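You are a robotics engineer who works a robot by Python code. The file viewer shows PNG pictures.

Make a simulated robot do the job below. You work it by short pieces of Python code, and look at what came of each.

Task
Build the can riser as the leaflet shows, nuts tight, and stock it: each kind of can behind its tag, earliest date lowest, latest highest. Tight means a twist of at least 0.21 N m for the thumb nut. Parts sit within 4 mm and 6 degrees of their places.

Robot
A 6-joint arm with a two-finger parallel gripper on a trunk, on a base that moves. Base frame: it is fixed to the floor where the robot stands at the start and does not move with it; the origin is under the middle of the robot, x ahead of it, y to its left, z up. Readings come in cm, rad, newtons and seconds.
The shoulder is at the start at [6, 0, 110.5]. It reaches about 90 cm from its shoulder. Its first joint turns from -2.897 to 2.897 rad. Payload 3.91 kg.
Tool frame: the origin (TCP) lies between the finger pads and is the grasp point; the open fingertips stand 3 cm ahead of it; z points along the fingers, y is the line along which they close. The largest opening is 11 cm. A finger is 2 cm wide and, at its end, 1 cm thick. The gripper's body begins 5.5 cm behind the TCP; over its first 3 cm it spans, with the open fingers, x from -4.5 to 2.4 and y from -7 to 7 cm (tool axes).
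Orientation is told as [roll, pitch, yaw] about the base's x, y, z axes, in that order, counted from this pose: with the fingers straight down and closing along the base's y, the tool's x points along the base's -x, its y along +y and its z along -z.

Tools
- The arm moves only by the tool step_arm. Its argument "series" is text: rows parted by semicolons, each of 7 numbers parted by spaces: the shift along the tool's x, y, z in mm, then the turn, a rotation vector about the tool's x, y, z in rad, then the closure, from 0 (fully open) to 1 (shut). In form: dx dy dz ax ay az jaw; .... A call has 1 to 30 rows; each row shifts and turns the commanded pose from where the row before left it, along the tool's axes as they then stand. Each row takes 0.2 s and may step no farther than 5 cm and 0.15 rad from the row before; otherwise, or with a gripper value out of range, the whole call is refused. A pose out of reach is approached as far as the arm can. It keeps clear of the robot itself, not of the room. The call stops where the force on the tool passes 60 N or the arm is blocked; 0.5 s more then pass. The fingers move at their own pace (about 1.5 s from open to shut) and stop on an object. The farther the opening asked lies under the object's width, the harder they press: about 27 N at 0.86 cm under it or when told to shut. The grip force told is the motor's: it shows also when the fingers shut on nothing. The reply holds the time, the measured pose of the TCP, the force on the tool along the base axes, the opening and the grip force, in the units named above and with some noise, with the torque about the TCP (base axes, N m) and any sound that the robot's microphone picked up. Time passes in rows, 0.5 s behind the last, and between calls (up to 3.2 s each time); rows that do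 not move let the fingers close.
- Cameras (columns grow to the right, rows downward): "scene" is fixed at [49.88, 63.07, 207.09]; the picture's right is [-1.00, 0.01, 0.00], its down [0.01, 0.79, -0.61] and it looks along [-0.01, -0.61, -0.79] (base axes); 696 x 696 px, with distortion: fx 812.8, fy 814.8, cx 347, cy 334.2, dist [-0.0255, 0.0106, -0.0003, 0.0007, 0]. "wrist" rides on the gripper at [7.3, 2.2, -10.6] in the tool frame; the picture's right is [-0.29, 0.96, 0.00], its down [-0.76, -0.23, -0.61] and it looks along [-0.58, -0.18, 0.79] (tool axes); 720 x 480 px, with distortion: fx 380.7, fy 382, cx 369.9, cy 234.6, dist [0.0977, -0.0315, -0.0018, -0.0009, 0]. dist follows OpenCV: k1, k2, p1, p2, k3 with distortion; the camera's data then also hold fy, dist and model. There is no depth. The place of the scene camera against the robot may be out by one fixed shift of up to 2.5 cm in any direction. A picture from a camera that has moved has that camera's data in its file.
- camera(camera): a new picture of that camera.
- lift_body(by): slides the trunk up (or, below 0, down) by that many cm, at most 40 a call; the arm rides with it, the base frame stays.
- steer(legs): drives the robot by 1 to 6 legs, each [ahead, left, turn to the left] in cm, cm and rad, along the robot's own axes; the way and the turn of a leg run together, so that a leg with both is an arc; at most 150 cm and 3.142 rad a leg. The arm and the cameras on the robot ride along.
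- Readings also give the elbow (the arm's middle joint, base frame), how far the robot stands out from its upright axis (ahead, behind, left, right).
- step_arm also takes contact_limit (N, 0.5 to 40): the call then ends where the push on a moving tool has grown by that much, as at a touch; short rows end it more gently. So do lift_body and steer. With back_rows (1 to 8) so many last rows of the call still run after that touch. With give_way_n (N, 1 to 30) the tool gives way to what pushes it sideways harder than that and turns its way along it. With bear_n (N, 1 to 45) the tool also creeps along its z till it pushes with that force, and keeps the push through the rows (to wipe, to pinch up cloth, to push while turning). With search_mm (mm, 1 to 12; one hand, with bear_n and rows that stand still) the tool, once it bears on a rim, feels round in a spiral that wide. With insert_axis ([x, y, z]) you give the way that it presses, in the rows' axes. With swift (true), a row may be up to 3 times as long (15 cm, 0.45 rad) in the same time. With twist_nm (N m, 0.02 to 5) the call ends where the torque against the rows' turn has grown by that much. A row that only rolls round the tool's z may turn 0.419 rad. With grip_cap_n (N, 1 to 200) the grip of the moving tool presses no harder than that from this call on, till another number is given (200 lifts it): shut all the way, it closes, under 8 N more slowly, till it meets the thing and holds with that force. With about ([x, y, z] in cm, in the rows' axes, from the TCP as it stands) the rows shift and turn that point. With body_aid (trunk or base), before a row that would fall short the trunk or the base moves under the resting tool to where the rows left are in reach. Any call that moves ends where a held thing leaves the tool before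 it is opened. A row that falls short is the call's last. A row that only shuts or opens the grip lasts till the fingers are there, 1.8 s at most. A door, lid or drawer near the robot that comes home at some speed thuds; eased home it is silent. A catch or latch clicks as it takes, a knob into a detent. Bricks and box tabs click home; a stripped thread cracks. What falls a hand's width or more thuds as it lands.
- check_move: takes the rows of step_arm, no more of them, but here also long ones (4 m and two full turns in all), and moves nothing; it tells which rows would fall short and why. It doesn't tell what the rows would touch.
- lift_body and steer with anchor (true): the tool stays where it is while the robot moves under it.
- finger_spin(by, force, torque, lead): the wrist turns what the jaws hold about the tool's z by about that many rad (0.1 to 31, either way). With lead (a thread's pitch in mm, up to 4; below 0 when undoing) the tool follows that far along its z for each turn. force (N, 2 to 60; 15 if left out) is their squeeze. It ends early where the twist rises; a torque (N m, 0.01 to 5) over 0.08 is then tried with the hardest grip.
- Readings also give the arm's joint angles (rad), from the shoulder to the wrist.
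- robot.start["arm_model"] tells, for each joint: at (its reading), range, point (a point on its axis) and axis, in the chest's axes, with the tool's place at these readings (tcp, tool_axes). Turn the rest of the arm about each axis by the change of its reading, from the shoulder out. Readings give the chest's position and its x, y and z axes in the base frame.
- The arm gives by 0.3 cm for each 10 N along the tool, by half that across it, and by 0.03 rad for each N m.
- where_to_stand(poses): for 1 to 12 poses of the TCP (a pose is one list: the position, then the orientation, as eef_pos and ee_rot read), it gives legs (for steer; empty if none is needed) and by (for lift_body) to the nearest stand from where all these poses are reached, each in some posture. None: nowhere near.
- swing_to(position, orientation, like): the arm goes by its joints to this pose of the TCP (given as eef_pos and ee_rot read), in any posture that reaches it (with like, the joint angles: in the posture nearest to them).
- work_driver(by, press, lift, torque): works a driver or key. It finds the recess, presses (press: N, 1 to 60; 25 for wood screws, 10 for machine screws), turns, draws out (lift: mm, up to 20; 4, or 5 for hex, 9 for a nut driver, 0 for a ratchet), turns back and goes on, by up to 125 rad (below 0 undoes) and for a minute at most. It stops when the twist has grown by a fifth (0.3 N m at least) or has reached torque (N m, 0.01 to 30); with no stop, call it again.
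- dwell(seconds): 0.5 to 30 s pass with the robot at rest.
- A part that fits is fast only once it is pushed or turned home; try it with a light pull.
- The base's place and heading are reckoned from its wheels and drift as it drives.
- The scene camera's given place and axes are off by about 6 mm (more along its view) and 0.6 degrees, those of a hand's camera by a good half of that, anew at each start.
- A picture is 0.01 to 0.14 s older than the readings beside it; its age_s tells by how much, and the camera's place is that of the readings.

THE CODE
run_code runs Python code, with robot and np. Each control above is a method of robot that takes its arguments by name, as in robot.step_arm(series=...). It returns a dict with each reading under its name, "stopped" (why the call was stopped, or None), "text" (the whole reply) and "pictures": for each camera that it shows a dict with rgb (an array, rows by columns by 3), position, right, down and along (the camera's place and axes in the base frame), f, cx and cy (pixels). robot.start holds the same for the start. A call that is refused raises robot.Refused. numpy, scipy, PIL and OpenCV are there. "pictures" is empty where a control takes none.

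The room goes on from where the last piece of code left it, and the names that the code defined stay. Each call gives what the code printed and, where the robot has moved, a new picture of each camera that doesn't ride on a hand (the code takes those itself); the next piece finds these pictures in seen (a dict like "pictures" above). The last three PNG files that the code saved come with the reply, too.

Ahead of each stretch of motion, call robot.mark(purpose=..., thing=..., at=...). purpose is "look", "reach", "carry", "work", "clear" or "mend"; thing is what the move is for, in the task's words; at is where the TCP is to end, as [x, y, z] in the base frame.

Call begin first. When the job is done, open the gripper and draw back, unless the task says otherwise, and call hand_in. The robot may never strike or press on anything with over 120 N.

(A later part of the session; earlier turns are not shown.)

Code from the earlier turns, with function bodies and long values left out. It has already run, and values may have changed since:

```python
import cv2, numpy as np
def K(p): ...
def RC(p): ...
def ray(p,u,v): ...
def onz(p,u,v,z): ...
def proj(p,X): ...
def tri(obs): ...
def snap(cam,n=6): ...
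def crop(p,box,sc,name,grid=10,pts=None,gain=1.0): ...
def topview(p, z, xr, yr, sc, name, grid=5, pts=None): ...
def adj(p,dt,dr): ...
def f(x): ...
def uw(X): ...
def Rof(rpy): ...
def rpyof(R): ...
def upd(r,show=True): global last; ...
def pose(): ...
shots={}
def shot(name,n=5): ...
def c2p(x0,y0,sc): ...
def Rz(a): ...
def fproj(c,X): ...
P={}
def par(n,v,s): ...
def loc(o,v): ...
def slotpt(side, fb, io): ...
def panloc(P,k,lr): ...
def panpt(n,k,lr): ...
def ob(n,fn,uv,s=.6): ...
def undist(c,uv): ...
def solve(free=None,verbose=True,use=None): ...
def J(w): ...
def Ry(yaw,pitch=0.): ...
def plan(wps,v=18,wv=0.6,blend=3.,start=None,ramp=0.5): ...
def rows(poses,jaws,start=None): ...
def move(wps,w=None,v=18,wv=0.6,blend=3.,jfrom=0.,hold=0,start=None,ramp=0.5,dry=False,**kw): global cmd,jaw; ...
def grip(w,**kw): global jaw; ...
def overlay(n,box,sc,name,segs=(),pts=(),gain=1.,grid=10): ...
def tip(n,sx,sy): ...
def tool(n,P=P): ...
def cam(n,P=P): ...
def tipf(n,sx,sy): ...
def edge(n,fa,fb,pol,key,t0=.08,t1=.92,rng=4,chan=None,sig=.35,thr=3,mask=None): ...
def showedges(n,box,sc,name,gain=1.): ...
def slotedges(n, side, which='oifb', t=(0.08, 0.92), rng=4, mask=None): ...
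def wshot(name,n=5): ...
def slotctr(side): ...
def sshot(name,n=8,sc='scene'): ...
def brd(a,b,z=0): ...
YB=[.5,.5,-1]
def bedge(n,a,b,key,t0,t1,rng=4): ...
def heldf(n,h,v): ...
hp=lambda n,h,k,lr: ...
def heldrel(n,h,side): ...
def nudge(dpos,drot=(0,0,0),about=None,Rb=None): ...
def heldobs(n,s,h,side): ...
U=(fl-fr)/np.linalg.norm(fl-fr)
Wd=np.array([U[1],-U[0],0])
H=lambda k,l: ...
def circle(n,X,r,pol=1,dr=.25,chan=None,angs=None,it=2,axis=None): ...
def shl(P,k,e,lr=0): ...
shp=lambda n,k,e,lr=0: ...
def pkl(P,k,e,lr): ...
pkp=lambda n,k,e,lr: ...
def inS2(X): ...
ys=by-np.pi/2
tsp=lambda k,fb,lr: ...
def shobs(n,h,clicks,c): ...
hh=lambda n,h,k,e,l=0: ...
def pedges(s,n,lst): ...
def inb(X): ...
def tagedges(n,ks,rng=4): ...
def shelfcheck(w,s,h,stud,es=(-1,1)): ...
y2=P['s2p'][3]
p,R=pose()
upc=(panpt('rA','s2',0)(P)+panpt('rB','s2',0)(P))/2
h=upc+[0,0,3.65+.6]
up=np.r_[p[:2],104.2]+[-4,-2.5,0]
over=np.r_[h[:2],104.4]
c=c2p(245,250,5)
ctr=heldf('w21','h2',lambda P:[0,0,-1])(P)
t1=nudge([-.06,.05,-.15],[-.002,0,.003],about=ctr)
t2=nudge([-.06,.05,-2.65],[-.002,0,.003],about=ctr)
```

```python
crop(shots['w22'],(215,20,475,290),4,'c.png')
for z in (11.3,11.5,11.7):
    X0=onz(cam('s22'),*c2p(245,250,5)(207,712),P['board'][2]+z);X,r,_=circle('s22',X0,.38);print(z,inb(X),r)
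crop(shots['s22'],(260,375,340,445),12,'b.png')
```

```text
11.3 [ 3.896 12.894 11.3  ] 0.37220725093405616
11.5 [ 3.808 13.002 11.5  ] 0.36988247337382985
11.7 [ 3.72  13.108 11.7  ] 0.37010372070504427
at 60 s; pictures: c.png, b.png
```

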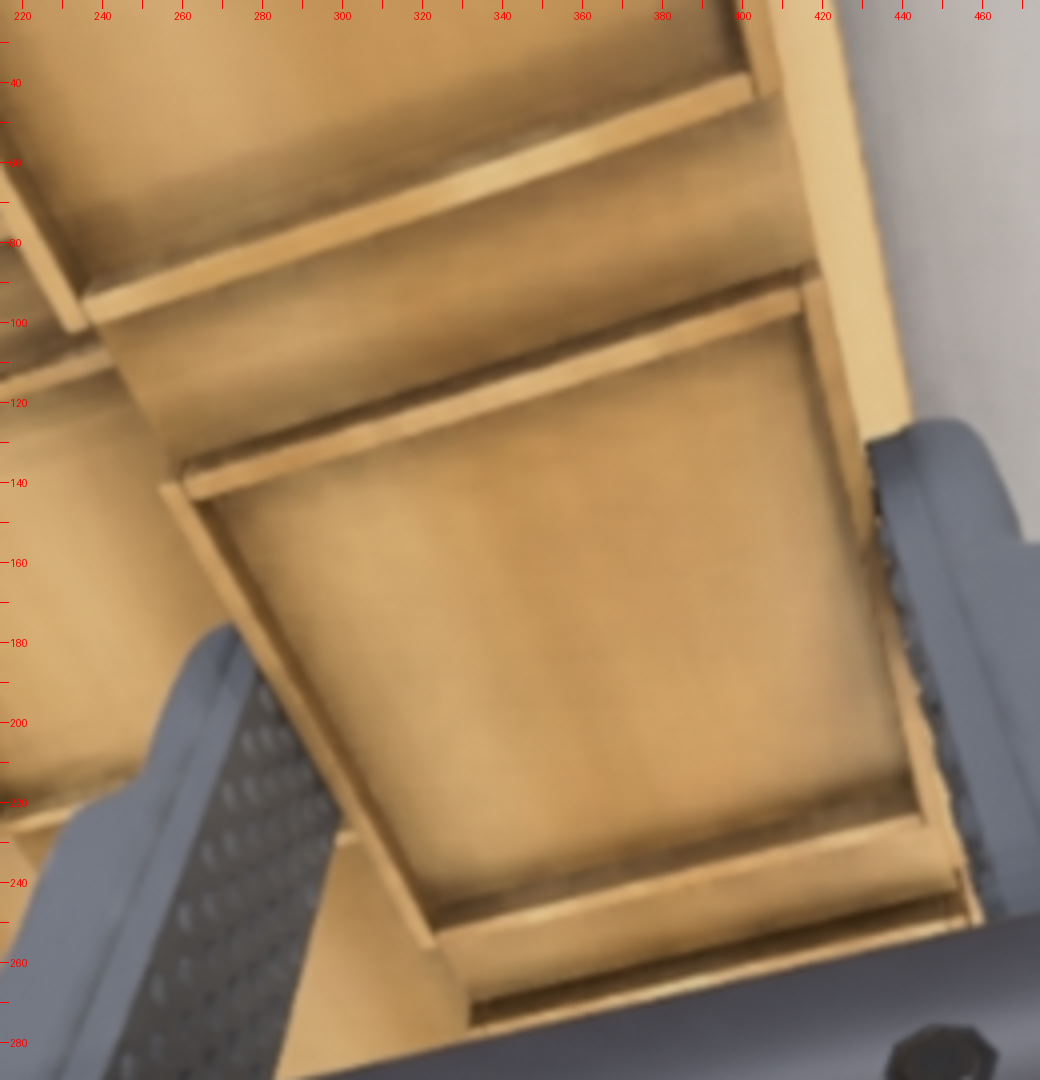

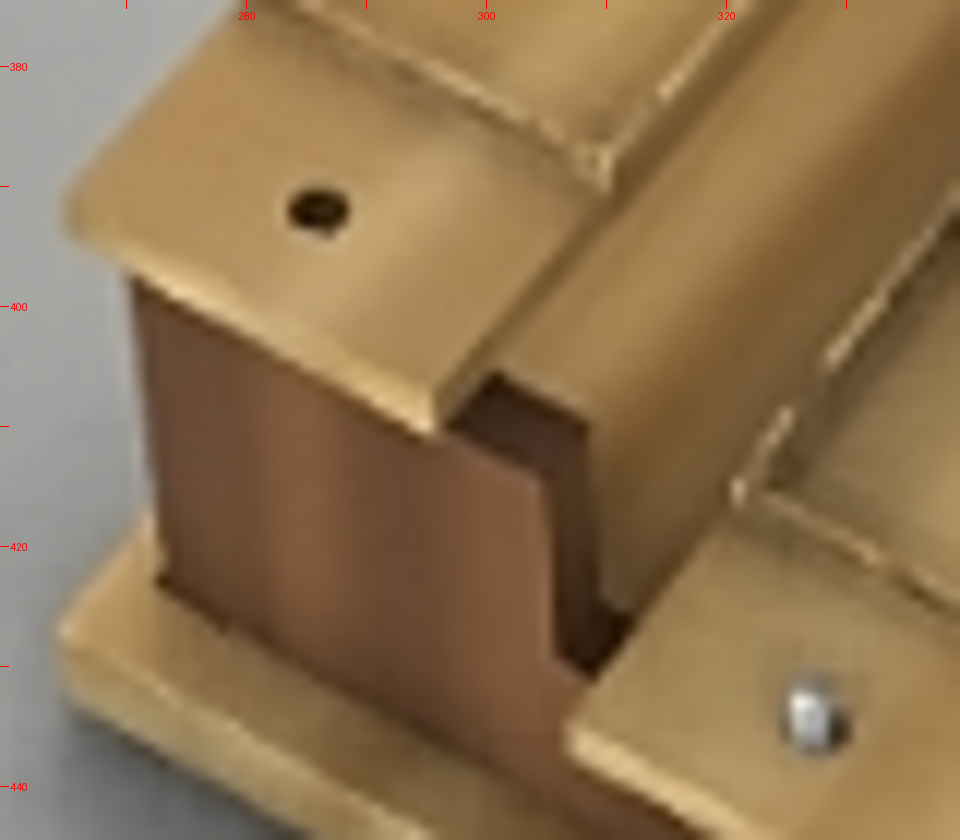

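```python
par('h3',[0,0,2.6,0,-.05,0],[.3,.1,.3,.015,.06,.01])
shobs('w22','h3',[((-1,1,-1),(68,337)),((-1,1,1),(781,92)),((0,-1,-1),(158,487)),((0,-1,1),(821,276)),((0,1,-1),(424,950)),((0,1,1),(945,818))],c2p(215,20,4))
print(tagedges('w22',(-1,0,1),rng=5),bedge('w22',(1,1),(1,-1),'back',.25,.5,rng=6),bedge('w22',(-1,1),(-1,-1),'front',.3,.8,rng=6))
X,r,_=circle('s22',onz(cam('s22'),*c2p(245,250,5)(207,712),P['board'][2]+11.3),.38);ob('s22',hh('w22','h3','h',-1),fproj(cam('s22'),X)[0],.2)
c=c2p(245,250,5)
ob('s22',hh('w22','h3','c',1,-1),c(721,246),.6);ob('s22',hh('w22','h3','c',1,1),c(581,177),.6);ob('s22',hh('w22','h3','c',-1,-1),c2p(260,375,12)(433,410),.6);ob('s22',hh('w22','h3','c',-1,1),c2p(260,375,12)(60,203),.6)
solve(free=['n_w22','h3'],use=['w22','s22'],verbose=False)
print(P['h3'],P['n_w22'])
for n,e in(('rA2',1),('rB2',-1)): print(n,'stud',inb(panpt(n,'s2',0)(P)),'hole top',inb(hh('w22','h3','h',e)(P)),'bottom',inb(heldf('w22','h3',lambda P:[e*P['shelf'][3],0,-.8])(P)))
overlay('s22',(260,375,340,445),12,'a.png',pts=[panpt('rB2',k,l)(P) for k,l in(('s2',0),('s1',0),('hb',1),('hb',-1),('hf',1),('hf',-1))])
overlay('s22',(340,280,420,345),12,'b.png',pts=[panpt('rA2',k,l)(P) for k,l in(('s2',0),('s1',0),('hb',1),('hb',-1),('hf',1),('hf',-1))]+[hh('w22','h3','h',1)(P)])
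```

```text
[10, 3, 15, 3, 5, 0] 11 22
{'w22': 0.37, 's22': 0.4, 'w22e': 0.24}
[-0.023 -0.03   2.558  0.006  0.065 -0.002] [-0.027  0.1   -0.082  0.002  0.002  0.   ]
rA2 stud [  3.936 -12.714  10.463] hole top [  3.844 -12.6     9.342] bottom [  3.845 -12.539   8.544]
rB2 stud [ 3.822 12.834 10.509] hole top [ 3.849 12.876 11.283] bottom [ 3.85  12.937 10.485]
at 60 s; pictures: a.png, b.png
```

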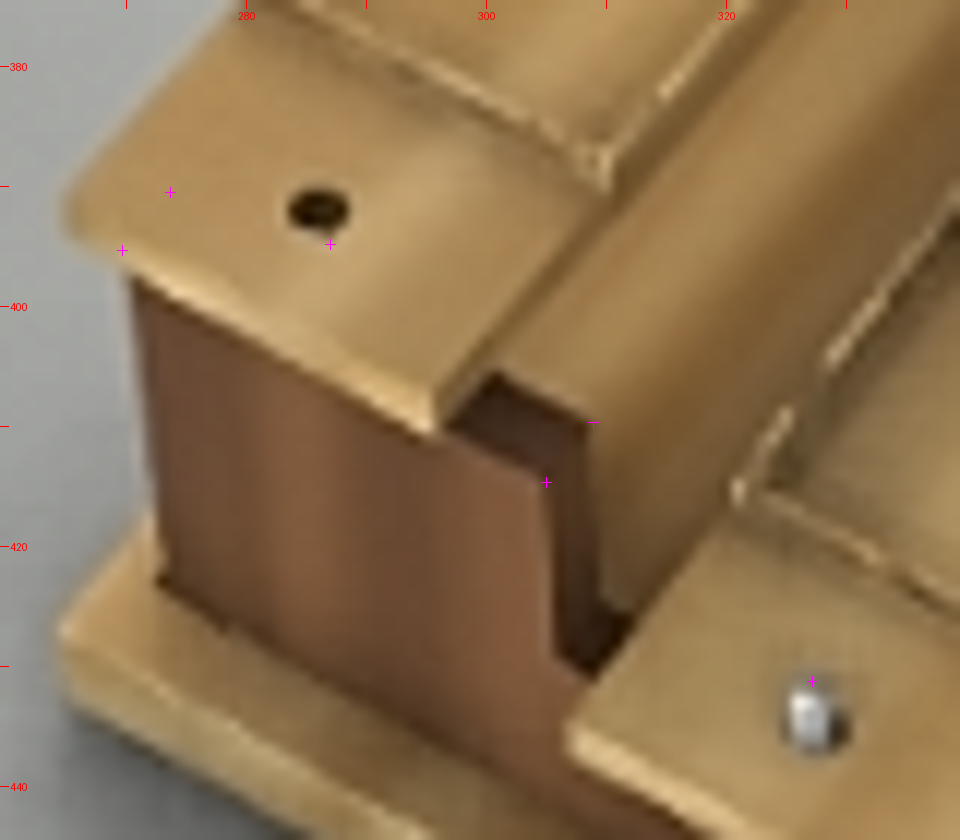

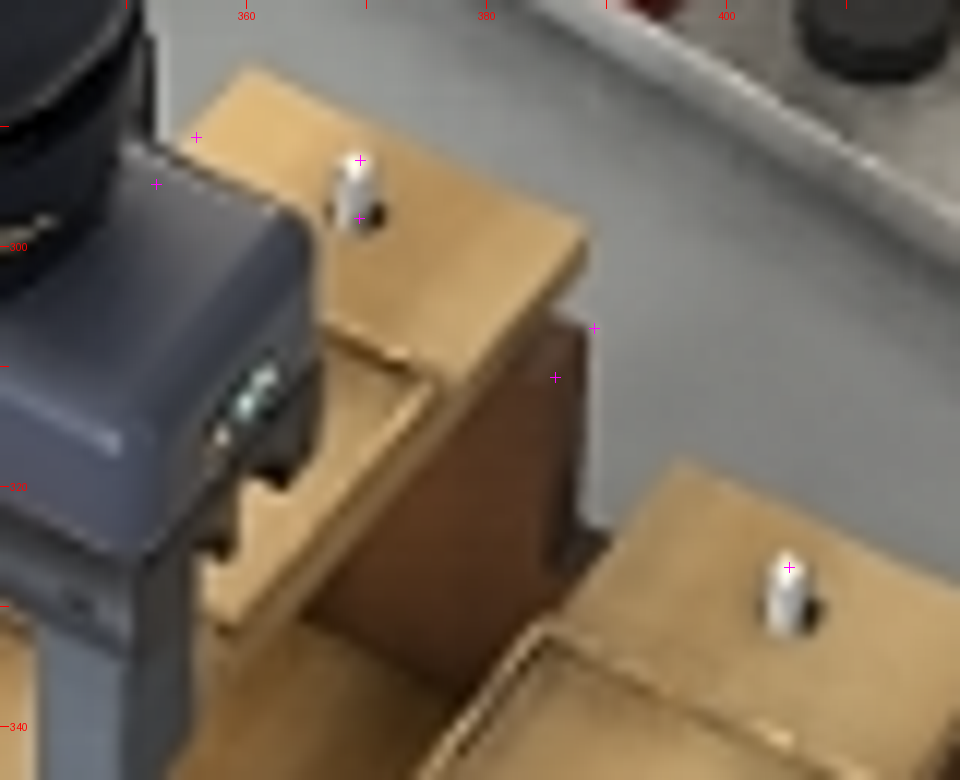

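```python
tg=nudge([-.02,-.13,.25])
robot.mark(purpose='mend',thing='second shelf',at=list(tg[0]))
move([tg],v=1.5)
def chk3(w,s,h):
    wshot(w);sshot(s)
    print(tagedges(w,(-1,0,1),rng=5),bedge(w,(1,1),(1,-1),'back',.25,.5,rng=6),bedge(w,(-1,1),(-1,-1),'front',.3,.8,rng=6))
    solve(free=['n_'+w],use=[w],verbose=False)
    X,r,_=circle(s,hh(w,h,'h',-1)(P),.38);print('scene-model',inb(X)-inb(hh(w,h,'h',-1)(P)));ob(s,hh(w,h,'h',-1),fproj(cam(s),X)[0],.2)
    solve(free=['n_'+w],use=[w,s],verbose=False)
    for n,e in(('rA2',1),('rB2',-1)): print(n,'stud',inb(panpt(n,'s2',0)(P)),'hole top',inb(hh(w,h,'h',e)(P)),'bottom',inb(heldf(w,h,lambda P:[e*P['shelf'][3],0,-.8])(P)))
chk3('w23','s23','h3')
overlay('w23',(215,20,475,290),3,'c.png',pts=[heldf('w23','h3',lambda P:pkl(P,k,e,l))(P) for k in(-1,0) for e in(1,-1) for l in(1,-1)])
overlay('s23',(260,375,340,445),12,'a.png',pts=[panpt('rB2',k,l)(P) for k,l in(('s2',0),('s1',0),('hb',1),('hb',-1),('hf',1),('hf',-1))])
overlay('s23',(340,280,420,345),12,'b.png',pts=[panpt('rA2',k,l)(P) for k,l in(('s2',0),('s1',0),('hb',1),('hb',-1),('hf',1),('hf',-1))]+[hh('w23','h3','h',1)(P)])
```

```text
t 60.6 pos [53.0, -20.99, 101.17] rot [-0.005, 0.0, -2.124] F [-0.5, 0.7, -1.1] T [-0.02, 0.0, -0.01] w 5.96 g 27.1 stop None
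  err [-0.2   0.1   0.01] [-0.008  0.008  0.001] q [-0.105, 0.543, 0.0, 1.628, -0.002, 0.974, 1.517] trunk [-54.5, 4.5]
   ["joints allow a turn about the tool's z of: [1.396, -4.538]"]
[10, 3, 15, 3, 6, 0] 10 23
{'w23e': 0.23}
scene-model [0.108 0.062 0.   ]
{'s23': 0.46, 'w23e': 0.23}
rA2 stud [  3.936 -12.714  10.463] hole top [  3.804 -12.763   9.729] bottom [  3.803 -12.712   8.931]
rB2 stud [ 3.822 12.834 10.509] hole top [ 3.787 12.733 11.38 ] bottom [ 3.786 12.784 10.582]
at 61 s; pictures: scene, c.png, a.png, b.png
```

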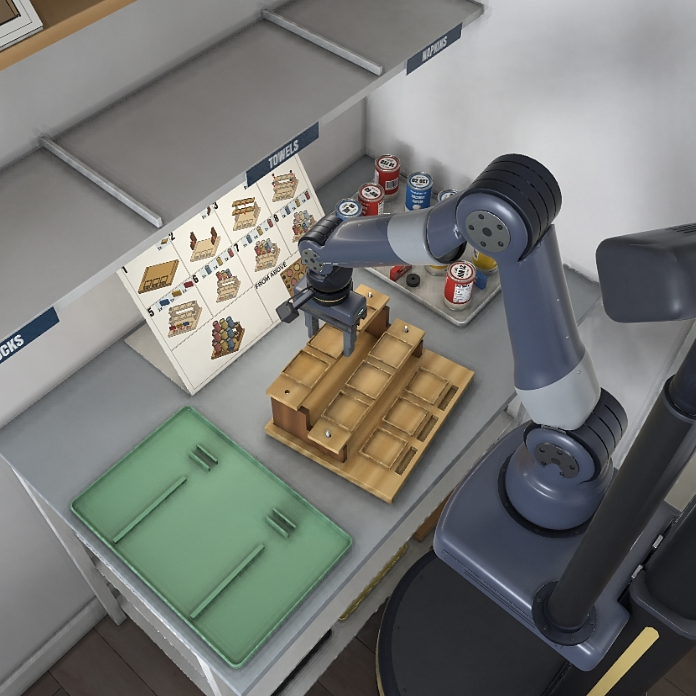

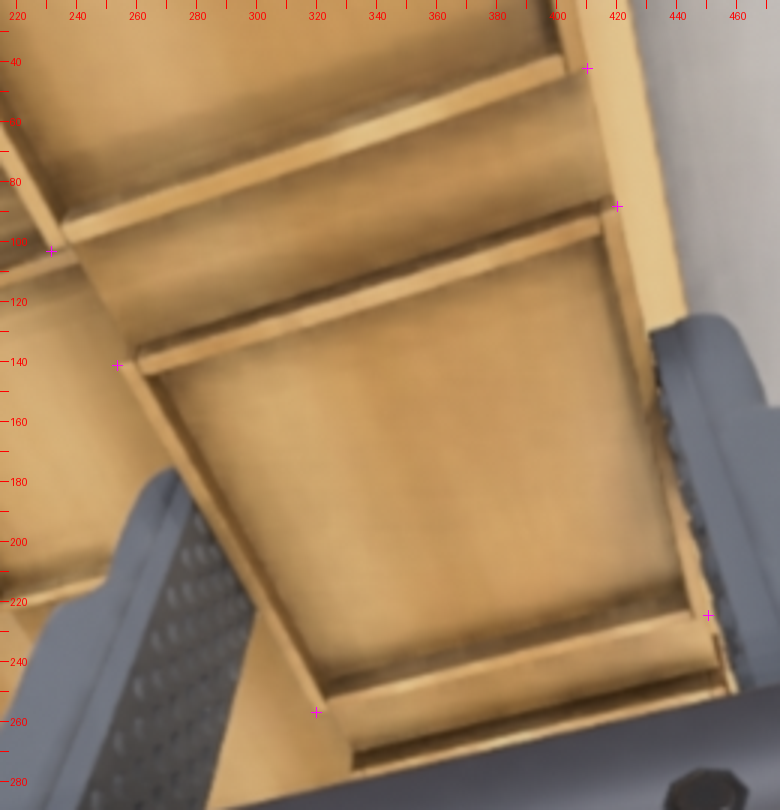

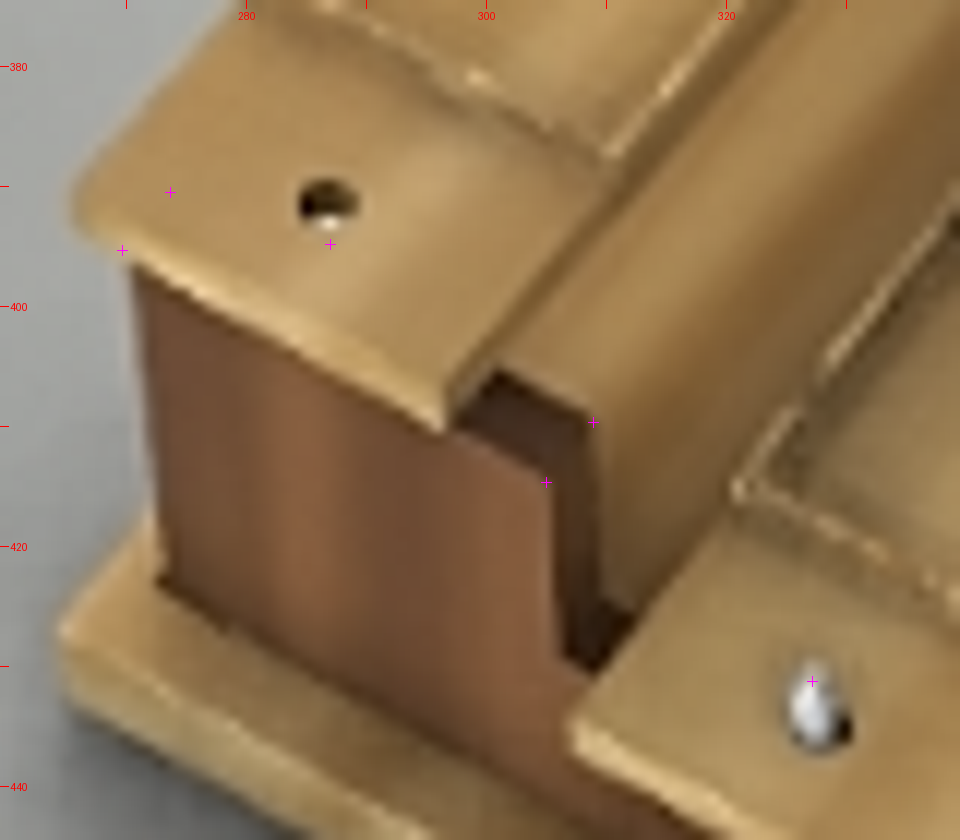

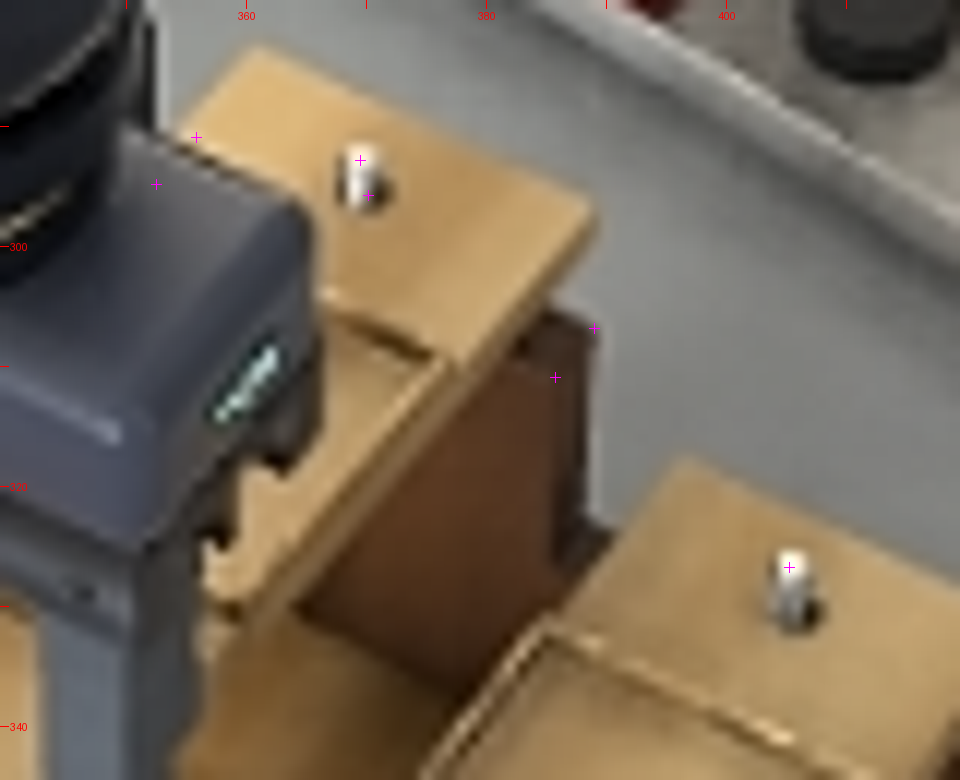

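```python
piv=heldf('w23','h3',lambda P:[P['shelf'][3],0,-.8])(P)
t1=nudge([.01,.015,-.05],[-.03,0,0],about=piv);t2=nudge([.01,0,-.15],[-.064,0,0],about=piv);t3=nudge([.01,0,-.6],[-.064,0,0],about=piv)
robot.mark(purpose='mend',thing='second shelf',at=list(t3[0]))
move([t1,t2,t3],v=1.,wv=.06,contact_limit=4,ramp=.2,blend=.05)
wshot('w24');sshot('s24')
for e in(1,-1): print(inb(heldf('w24','h3',lambda P:[e*P['shelf'][3],0,-.8])(P)))
crop(shots['s24'],(245,250,475,480),5,'b.png')
overlay('w24',(215,20,475,290),3,'c.png',pts=[heldf('w24','h3',lambda P:pkl(P,k,e,l))(P) for k in(-1,0) for e in(1,-1) for l in(1,-1)])
```

```text
t 62.6 pos [53.23, -20.84, 99.84] rot [0.001, -0.065, -2.124] F [-0.5, 0.0, 1.8] T [-0.1, 0.03, -0.03] w 5.96 g 27.0 stop None
  err [ 0.09 -0.06  0.09] [-0.004 -0.004  0.   ] q [-0.14, 0.565, 0.0, 1.646, -0.082, 0.93, 1.6] trunk [-54.5, 4.5]
   ["joints allow a turn about the tool's z of: [1.396, -4.538]"]
[  3.86  -12.772   8.535]
[ 3.833 12.777  8.529]
at 63 s; pictures: scene, b.png, c.png
```

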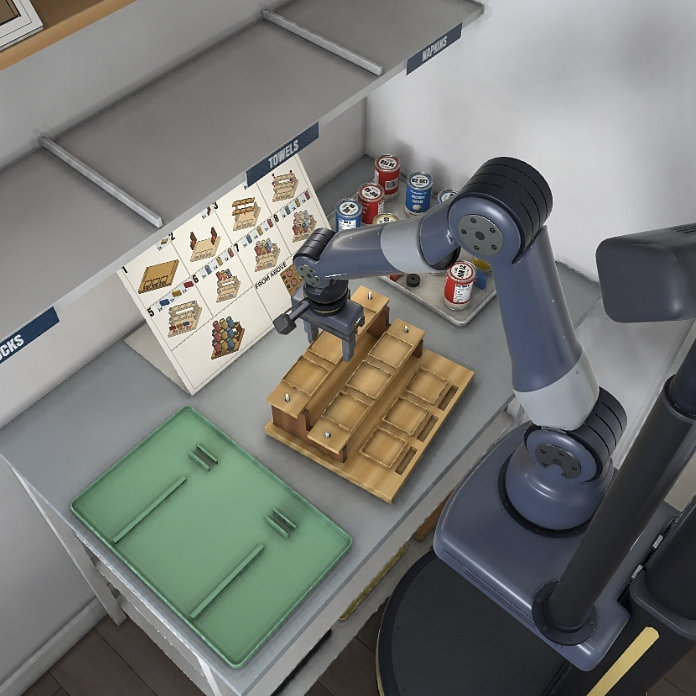

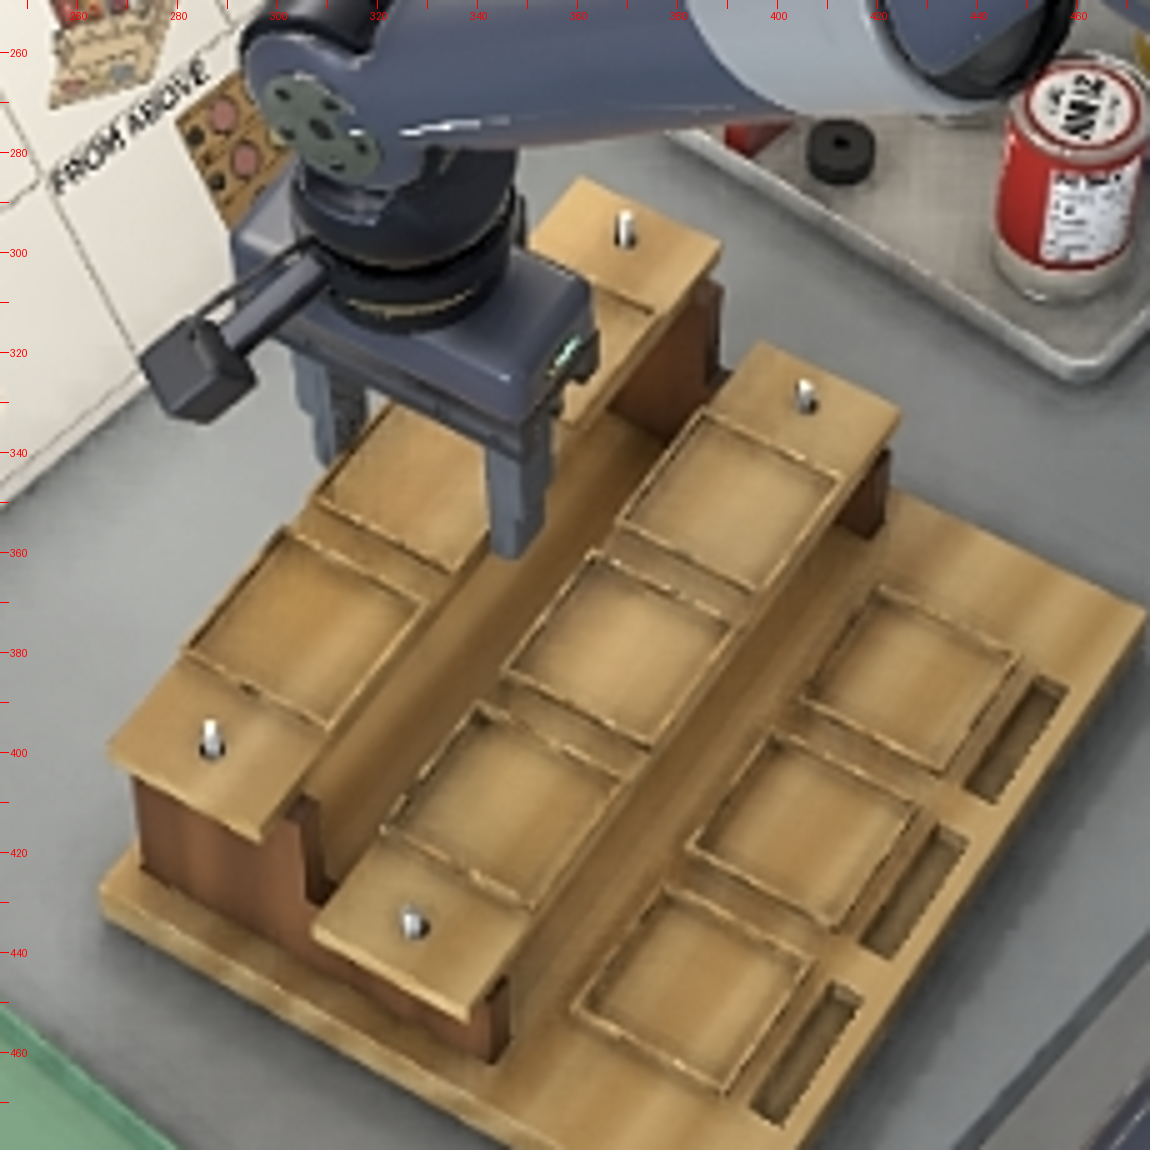

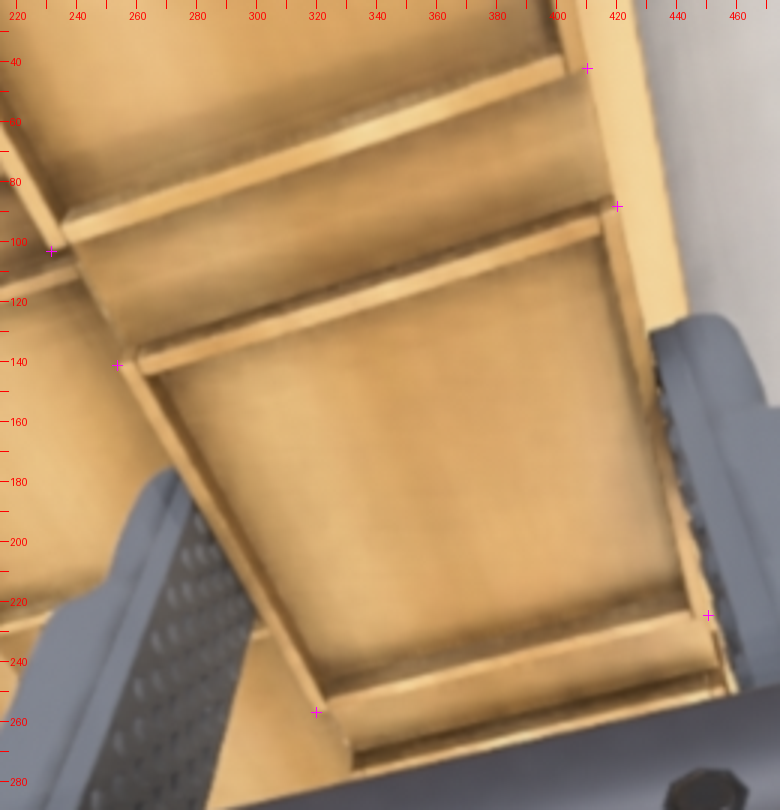

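```python
p,R=pose()
robot.mark(purpose='clear',thing='second shelf',at=list(p+[0,0,9]))
grip(7.0)
crop(shots['s20'] if 's20' in shots else shots['s19'],(320,140,545,335),6,'a.png')
crop(shots['w5'],(0,0,260,420),3,'b.png')
crop(shots['w1'],(0,130,160,400),4,'c.png')
```

```text
t 63.3 pos [53.23, -20.62, 99.83] rot [0.001, -0.065, -2.124] F [-0.3, 1.0, 0.8] T [0.0, -0.01, -0.01] w 6.97 g 0.1 stop None
at 63 s; pictures: scene, a.png, b.png, c.png
```

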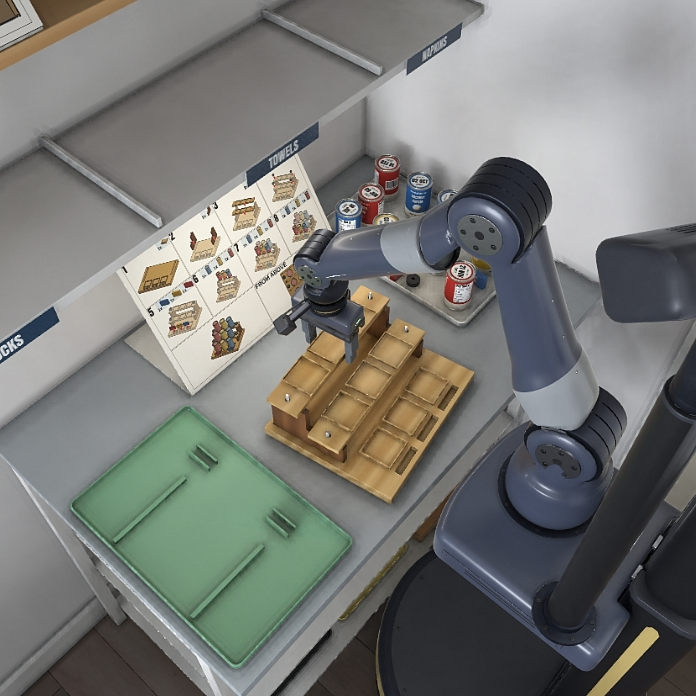

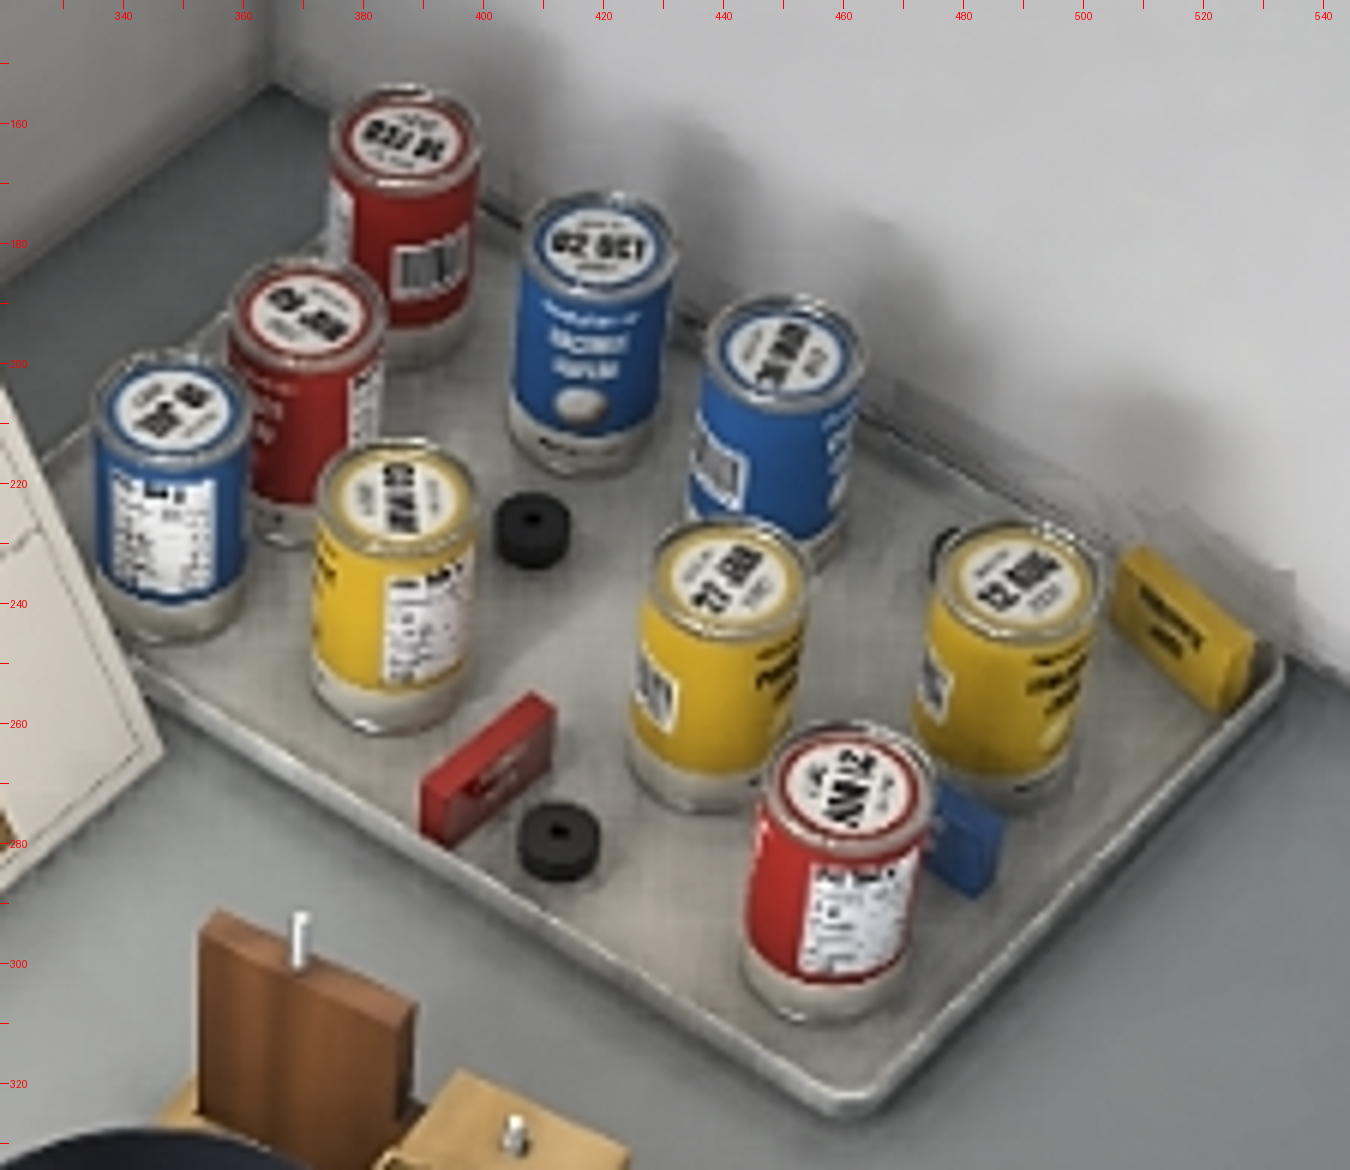

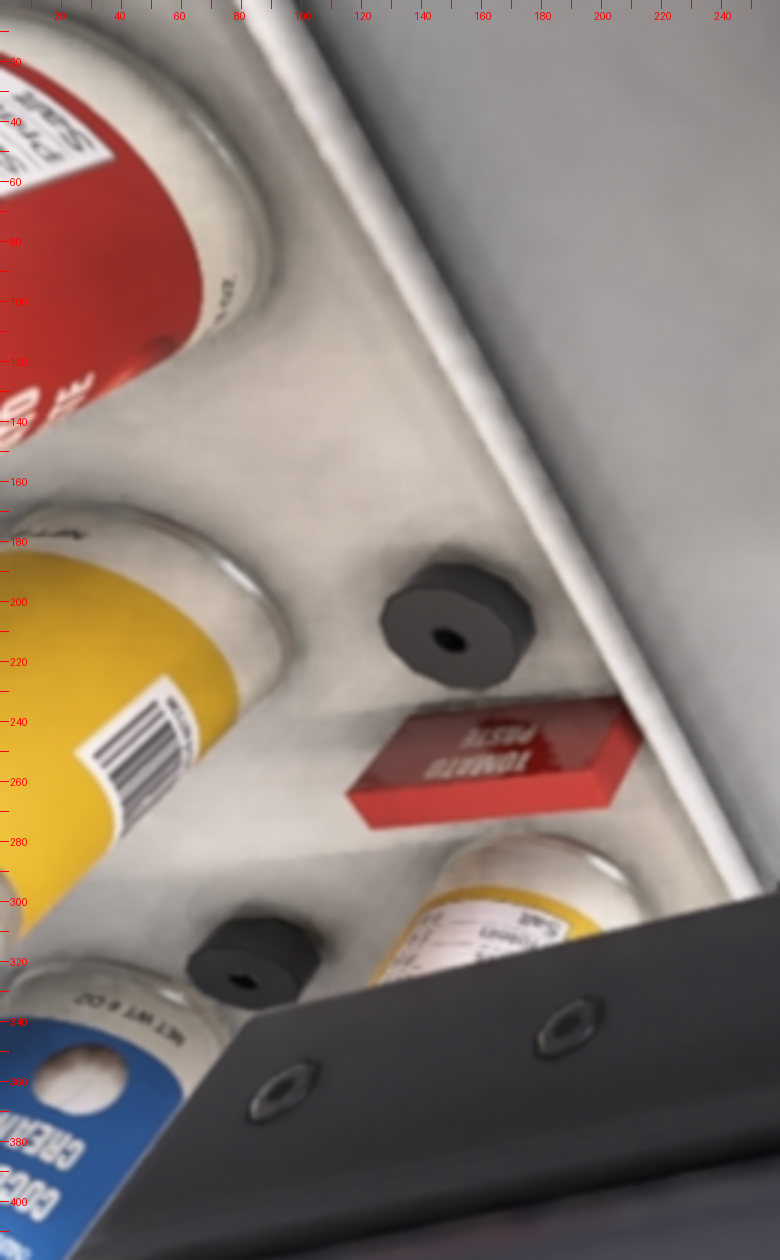

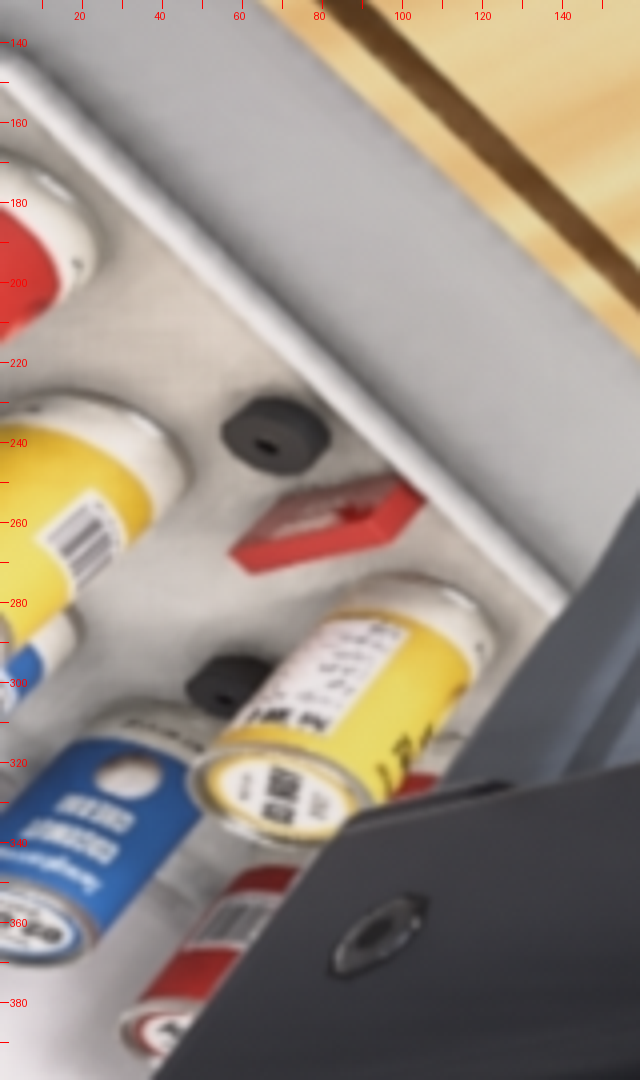

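```python
cs=c2p(320,140,6);c5=c2p(0,0,3);c1=c2p(0,130,4)
S_,W5_,W1_=cam('s19'),cam('w5'),cam('w1')
def T3(name,*o):
    X,e=tri(o);print(name,X,uw(X),e);return X
n1=T3('nut1',(S_,*cs(559,831)),(W5_,*c5(449,640)),(W1_,*c1(266,446)))
n2=T3('nut2',(S_,*cs(533,519)),(W5_,*c5(243,981)),(W1_,*c1(226,699)))
T3('Y may',(S_,*cs(398,497)),(W1_,*c1(282,795)))
T3('B oct',(S_,*cs(600,244)),(W1_,*c1(10,924)))
ra=T3('red tag far-front',(S_,*cs(557,705)),(W5_,*c5(345,793)),(W1_,*c1(229,553)))
rb=T3('red tag near-front',(S_,*cs(444,783)),(W5_,*c5(592,768)))
rc=T3('red tag far-back',(S_,*cs(533,691)),(W5_,*c5(370,830)),(W1_,*c1(249,575)))
print(np.linalg.norm(ra-rb),np.linalg.norm(ra-rc))
cans_px={'R_feb':(405,140),'B_oct':(600,244),'R_jun':(307,313),'B_mar':(784,353),'B_x':(172,408),'Y_may':(398,497),'Y_jan':(731,579),'Y_aug':(1019,580),'R_nov':(848,789)}
ZT=94.6
cans={k:onz(S_,*cs(*v),ZT) for k,v in cans_px.items()}
for k,X in cans.items(): print(k,X,uw(X))
print('nut3',uw(onz(S_,*cs(968,553),87.6)))
for k,v in dict(yt1=(1143,545),yt2=(1256,632),yt3=(1122,562),bt=(1008,820),bt2=(985,838)).items(): print(k,uw(onz(S_,*cs(*v),89.4)))
for k,v in dict(a=(850,1108),b=(1285,665),c=(130,665)).items(): print(k,uw(onz(S_,*cs(*v),87)))
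print('robot',uw([13.65,6.97,0]))
```

```text
nut1 [ 37.715 -44.963  87.959] [-9.734 57.873 87.959] [array([0.1, 0.2]), array([-0. ,  0.1]), array([0.1, 0.3])]
nut2 [ 38.043 -59.731  87.734] [-20.757  67.707  87.734] [array([0.1, 0.1]), array([-0.4,  0.2]), array([0.2, 0.1])]
Y may [ 43.055 -53.486  94.669] [-12.753  67.467  94.669] [array([0.4, 0.3]), array([0.5, 0.5])]
B oct [ 35.963 -66.048  94.693] [-26.914  70.224  94.693] [array([0., 0.]), array([0., 0.])]
red tag far-front [ 37.679 -49.778  88.842] [-13.421  60.971  88.842] [array([0. , 0.3]), array([-0.8,  0.2]), array([0.2, 0.2])]
red tag near-front [ 41.547 -46.999  87.717] [-8.797 62.11  87.717] [array([-0.5,  1.2]), array([-3.2,  2.2])]
red tag far-back [ 38.517 -50.052  89.237] [-13.085  61.786  89.237] [array([-0.1,  0.2]), array([-0.8, -0. ]), array([0.1, 0.1])]
4.893423472895765 0.9663224312533012
R_feb [ 42.554 -71.513  94.6  ] [-26.794  78.785  94.6  ]
B_oct [ 35.955 -66.159  94.6  ] [-27.003  70.29   94.6  ]
R_jun [ 46.051 -62.492  94.6  ] [-17.662  75.591  94.6  ]
B_mar [ 29.996 -60.762  94.6  ] [-26.764  62.254  94.6  ]
B_x [ 50.578 -57.747  94.6  ] [-11.113  75.956  94.6  ]
Y_may [ 43.128 -53.629  94.6  ] [-12.815  67.615  94.6  ]
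Y_jan [ 32.437 -50.017  94.6  ] [-17.004  57.137  94.6  ]
Y_aug [ 23.121 -50.121  94.6  ] [-23.13   50.117  94.6  ]
R_nov [ 29.35  -40.871  94.6  ] [-12.049  48.854  94.6  ]
nut3 [-29.513  55.508  87.6  ]
yt1 [-32.117  50.369  89.4  ]
yt2 [-31.179  45.193  89.4  ]
yt3 [-30.961  50.445  89.4  ]
bt [-18.667  46.55   89.4  ]
bt2 [-17.528  46.657  89.4  ]
a [-7.315 44.252 87.   ]
b [-32.796  44.57   87.   ]
c [-6.832 74.066 87.   ]
robot [14.161  5.862  0.   ]
at 63 s; pictures: none, as the robot has not moved
```

```python
c=c2p(230,0,4);C=cam('w4');t,R=tool('w4')
for xy in [(560,595),(640,572),(680,610),(706,702),(722,702),(760,820),(790,950),(800,1030),(440,632),(372,645),(345,685),(326,795),(263,825),(235,960),(168,1155),(117,1190),(290,1138)]:
    o,d=ray(C,*c(*xy));o=R.T@(o-t);d=R.T@d;print(xy,(o+d*(1-o[0])/d[0]).round(2))
def XY(u,w,z): return U*u+Wd*w+np.array([0,0,z])
yT=np.arctan2(Wd[1],Wd[0]);print(yT)
p,R=pose()
tg=XY(-10.5,54,109)
robot.mark(purpose='reach',thing='thumb nut',at=list(n1))
move([(p+[0,0,3.5],R),(XY(12,53,108),Ry(-1.85)),(tg,Ry(yT-.3))],v=17,wv=.7,blend=3,w=4.0,jfrom=.3)
wshot('w25',8);sshot('s25')
overlay('w25',(0,0,720,480),2,'a.png',grid=0)
```

```text
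(560, 595) [1.   0.62 2.98]
(640, 572) [1.   1.43 2.97]
(680, 610) [1.   1.77 1.94]
(706, 702) [1.   1.89 0.18]
(722, 702) [1.   2.02 0.11]
(760, 820) [ 1.    2.16 -1.68]
(790, 950) [ 1.    2.2  -3.21]
(800, 1030) [ 1.    2.17 -3.97]
(440, 632) [ 1.   -0.62  2.94]
(372, 645) [ 1.   -1.36  3.09]
(345, 685) [ 1.   -1.56  2.37]
(326, 795) [ 1.   -1.49  0.36]
(263, 825) [ 1.   -2.04  0.14]
(235, 960) [ 1.   -1.94 -1.76]
(168, 1155) [ 1.   -2.03 -3.78]
(117, 1190) [ 1.   -2.34 -4.  ]
(290, 1138) [ 1.   -1.15 -3.89]
-0.7062043802861742
t 66.5 pos [34.37, -43.41, 109.01] rot [0.002, 0.006, -1.008] F [-0.3, 0.0, -0.3] T [-0.01, 0.0, -0.04] w 3.98 g 0.0 stop None
  err [ 0.1  -0.38  0.01] [ 0.006  0.002 -0.002] q [0.531, 0.595, 0.0, 1.278, 0.0, 1.272, -0.236] trunk [-54.5, 4.5]
   ["joints allow a turn about the tool's z of: [3.142, -2.618]"]
at 66 s; pictures: scene, a.png
```

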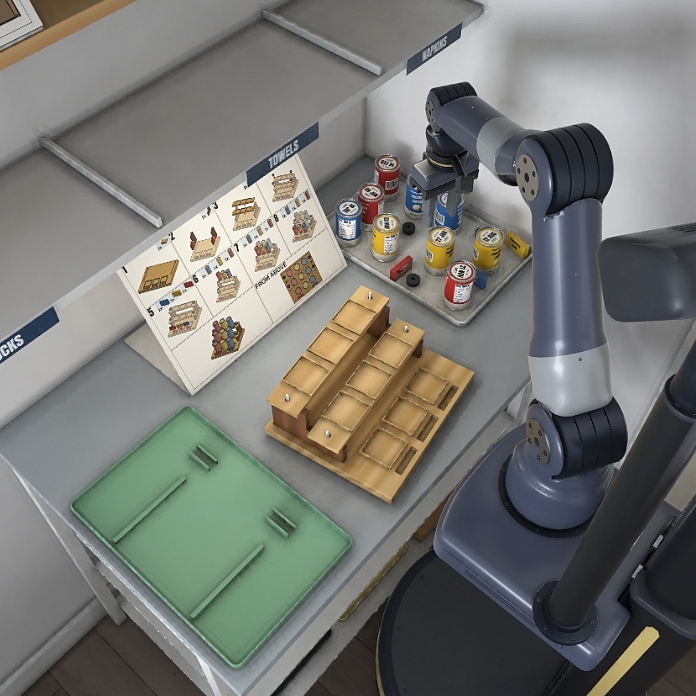

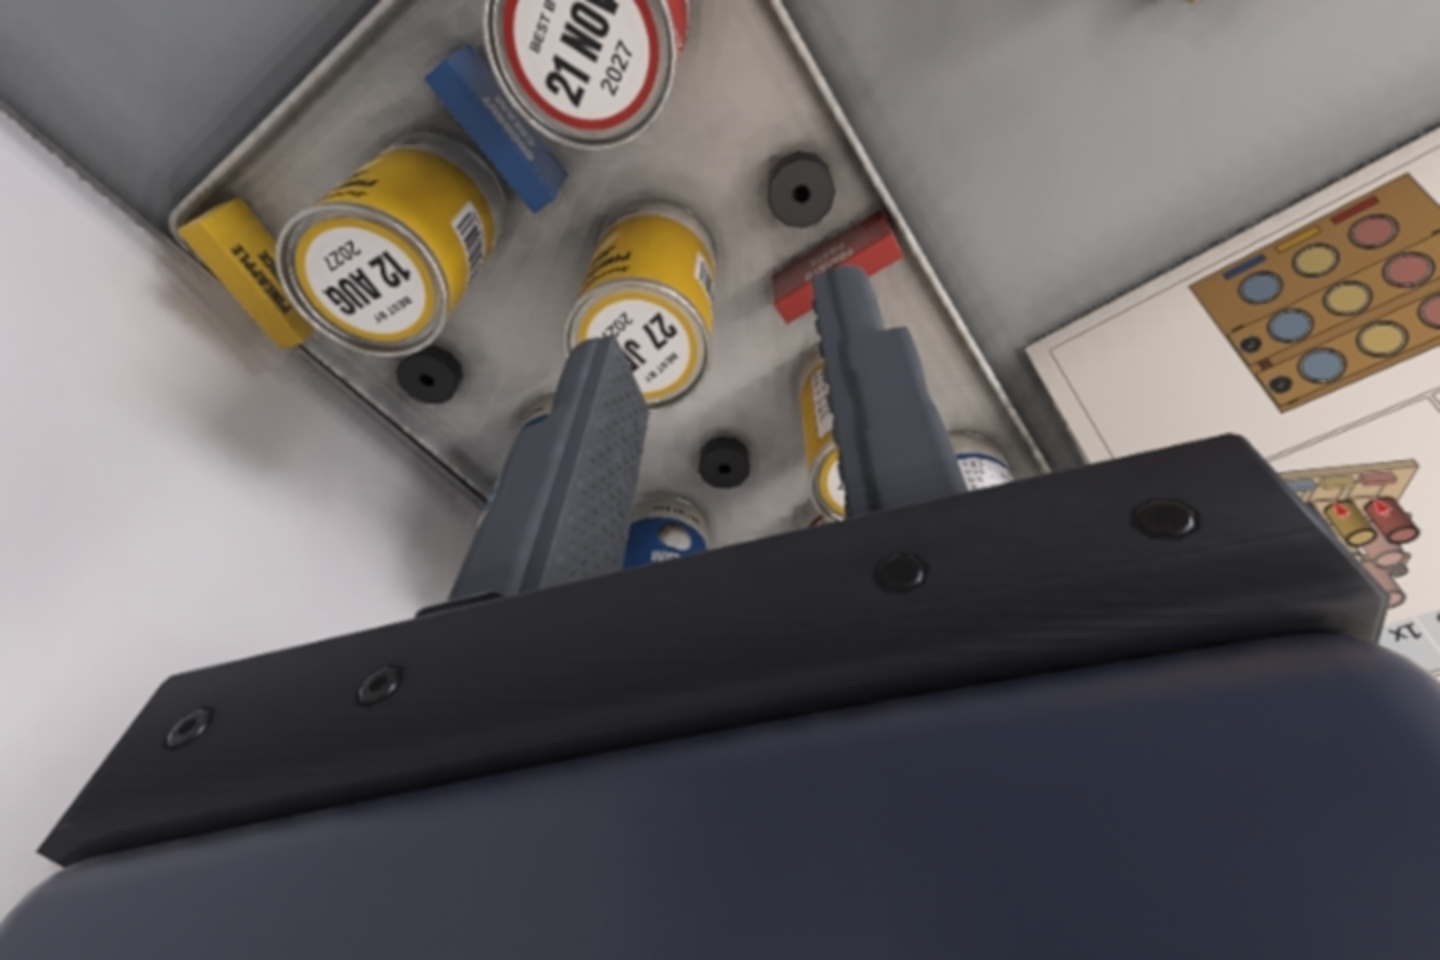

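```python
crop(shots['w25'],(60,0,300,230),5,'a.png',gain=1.3);crop(shots['w25'],(270,50,500,280),5,'b.png',gain=1.3)
```

```text
at 66 s; pictures: a.png, b.png
```

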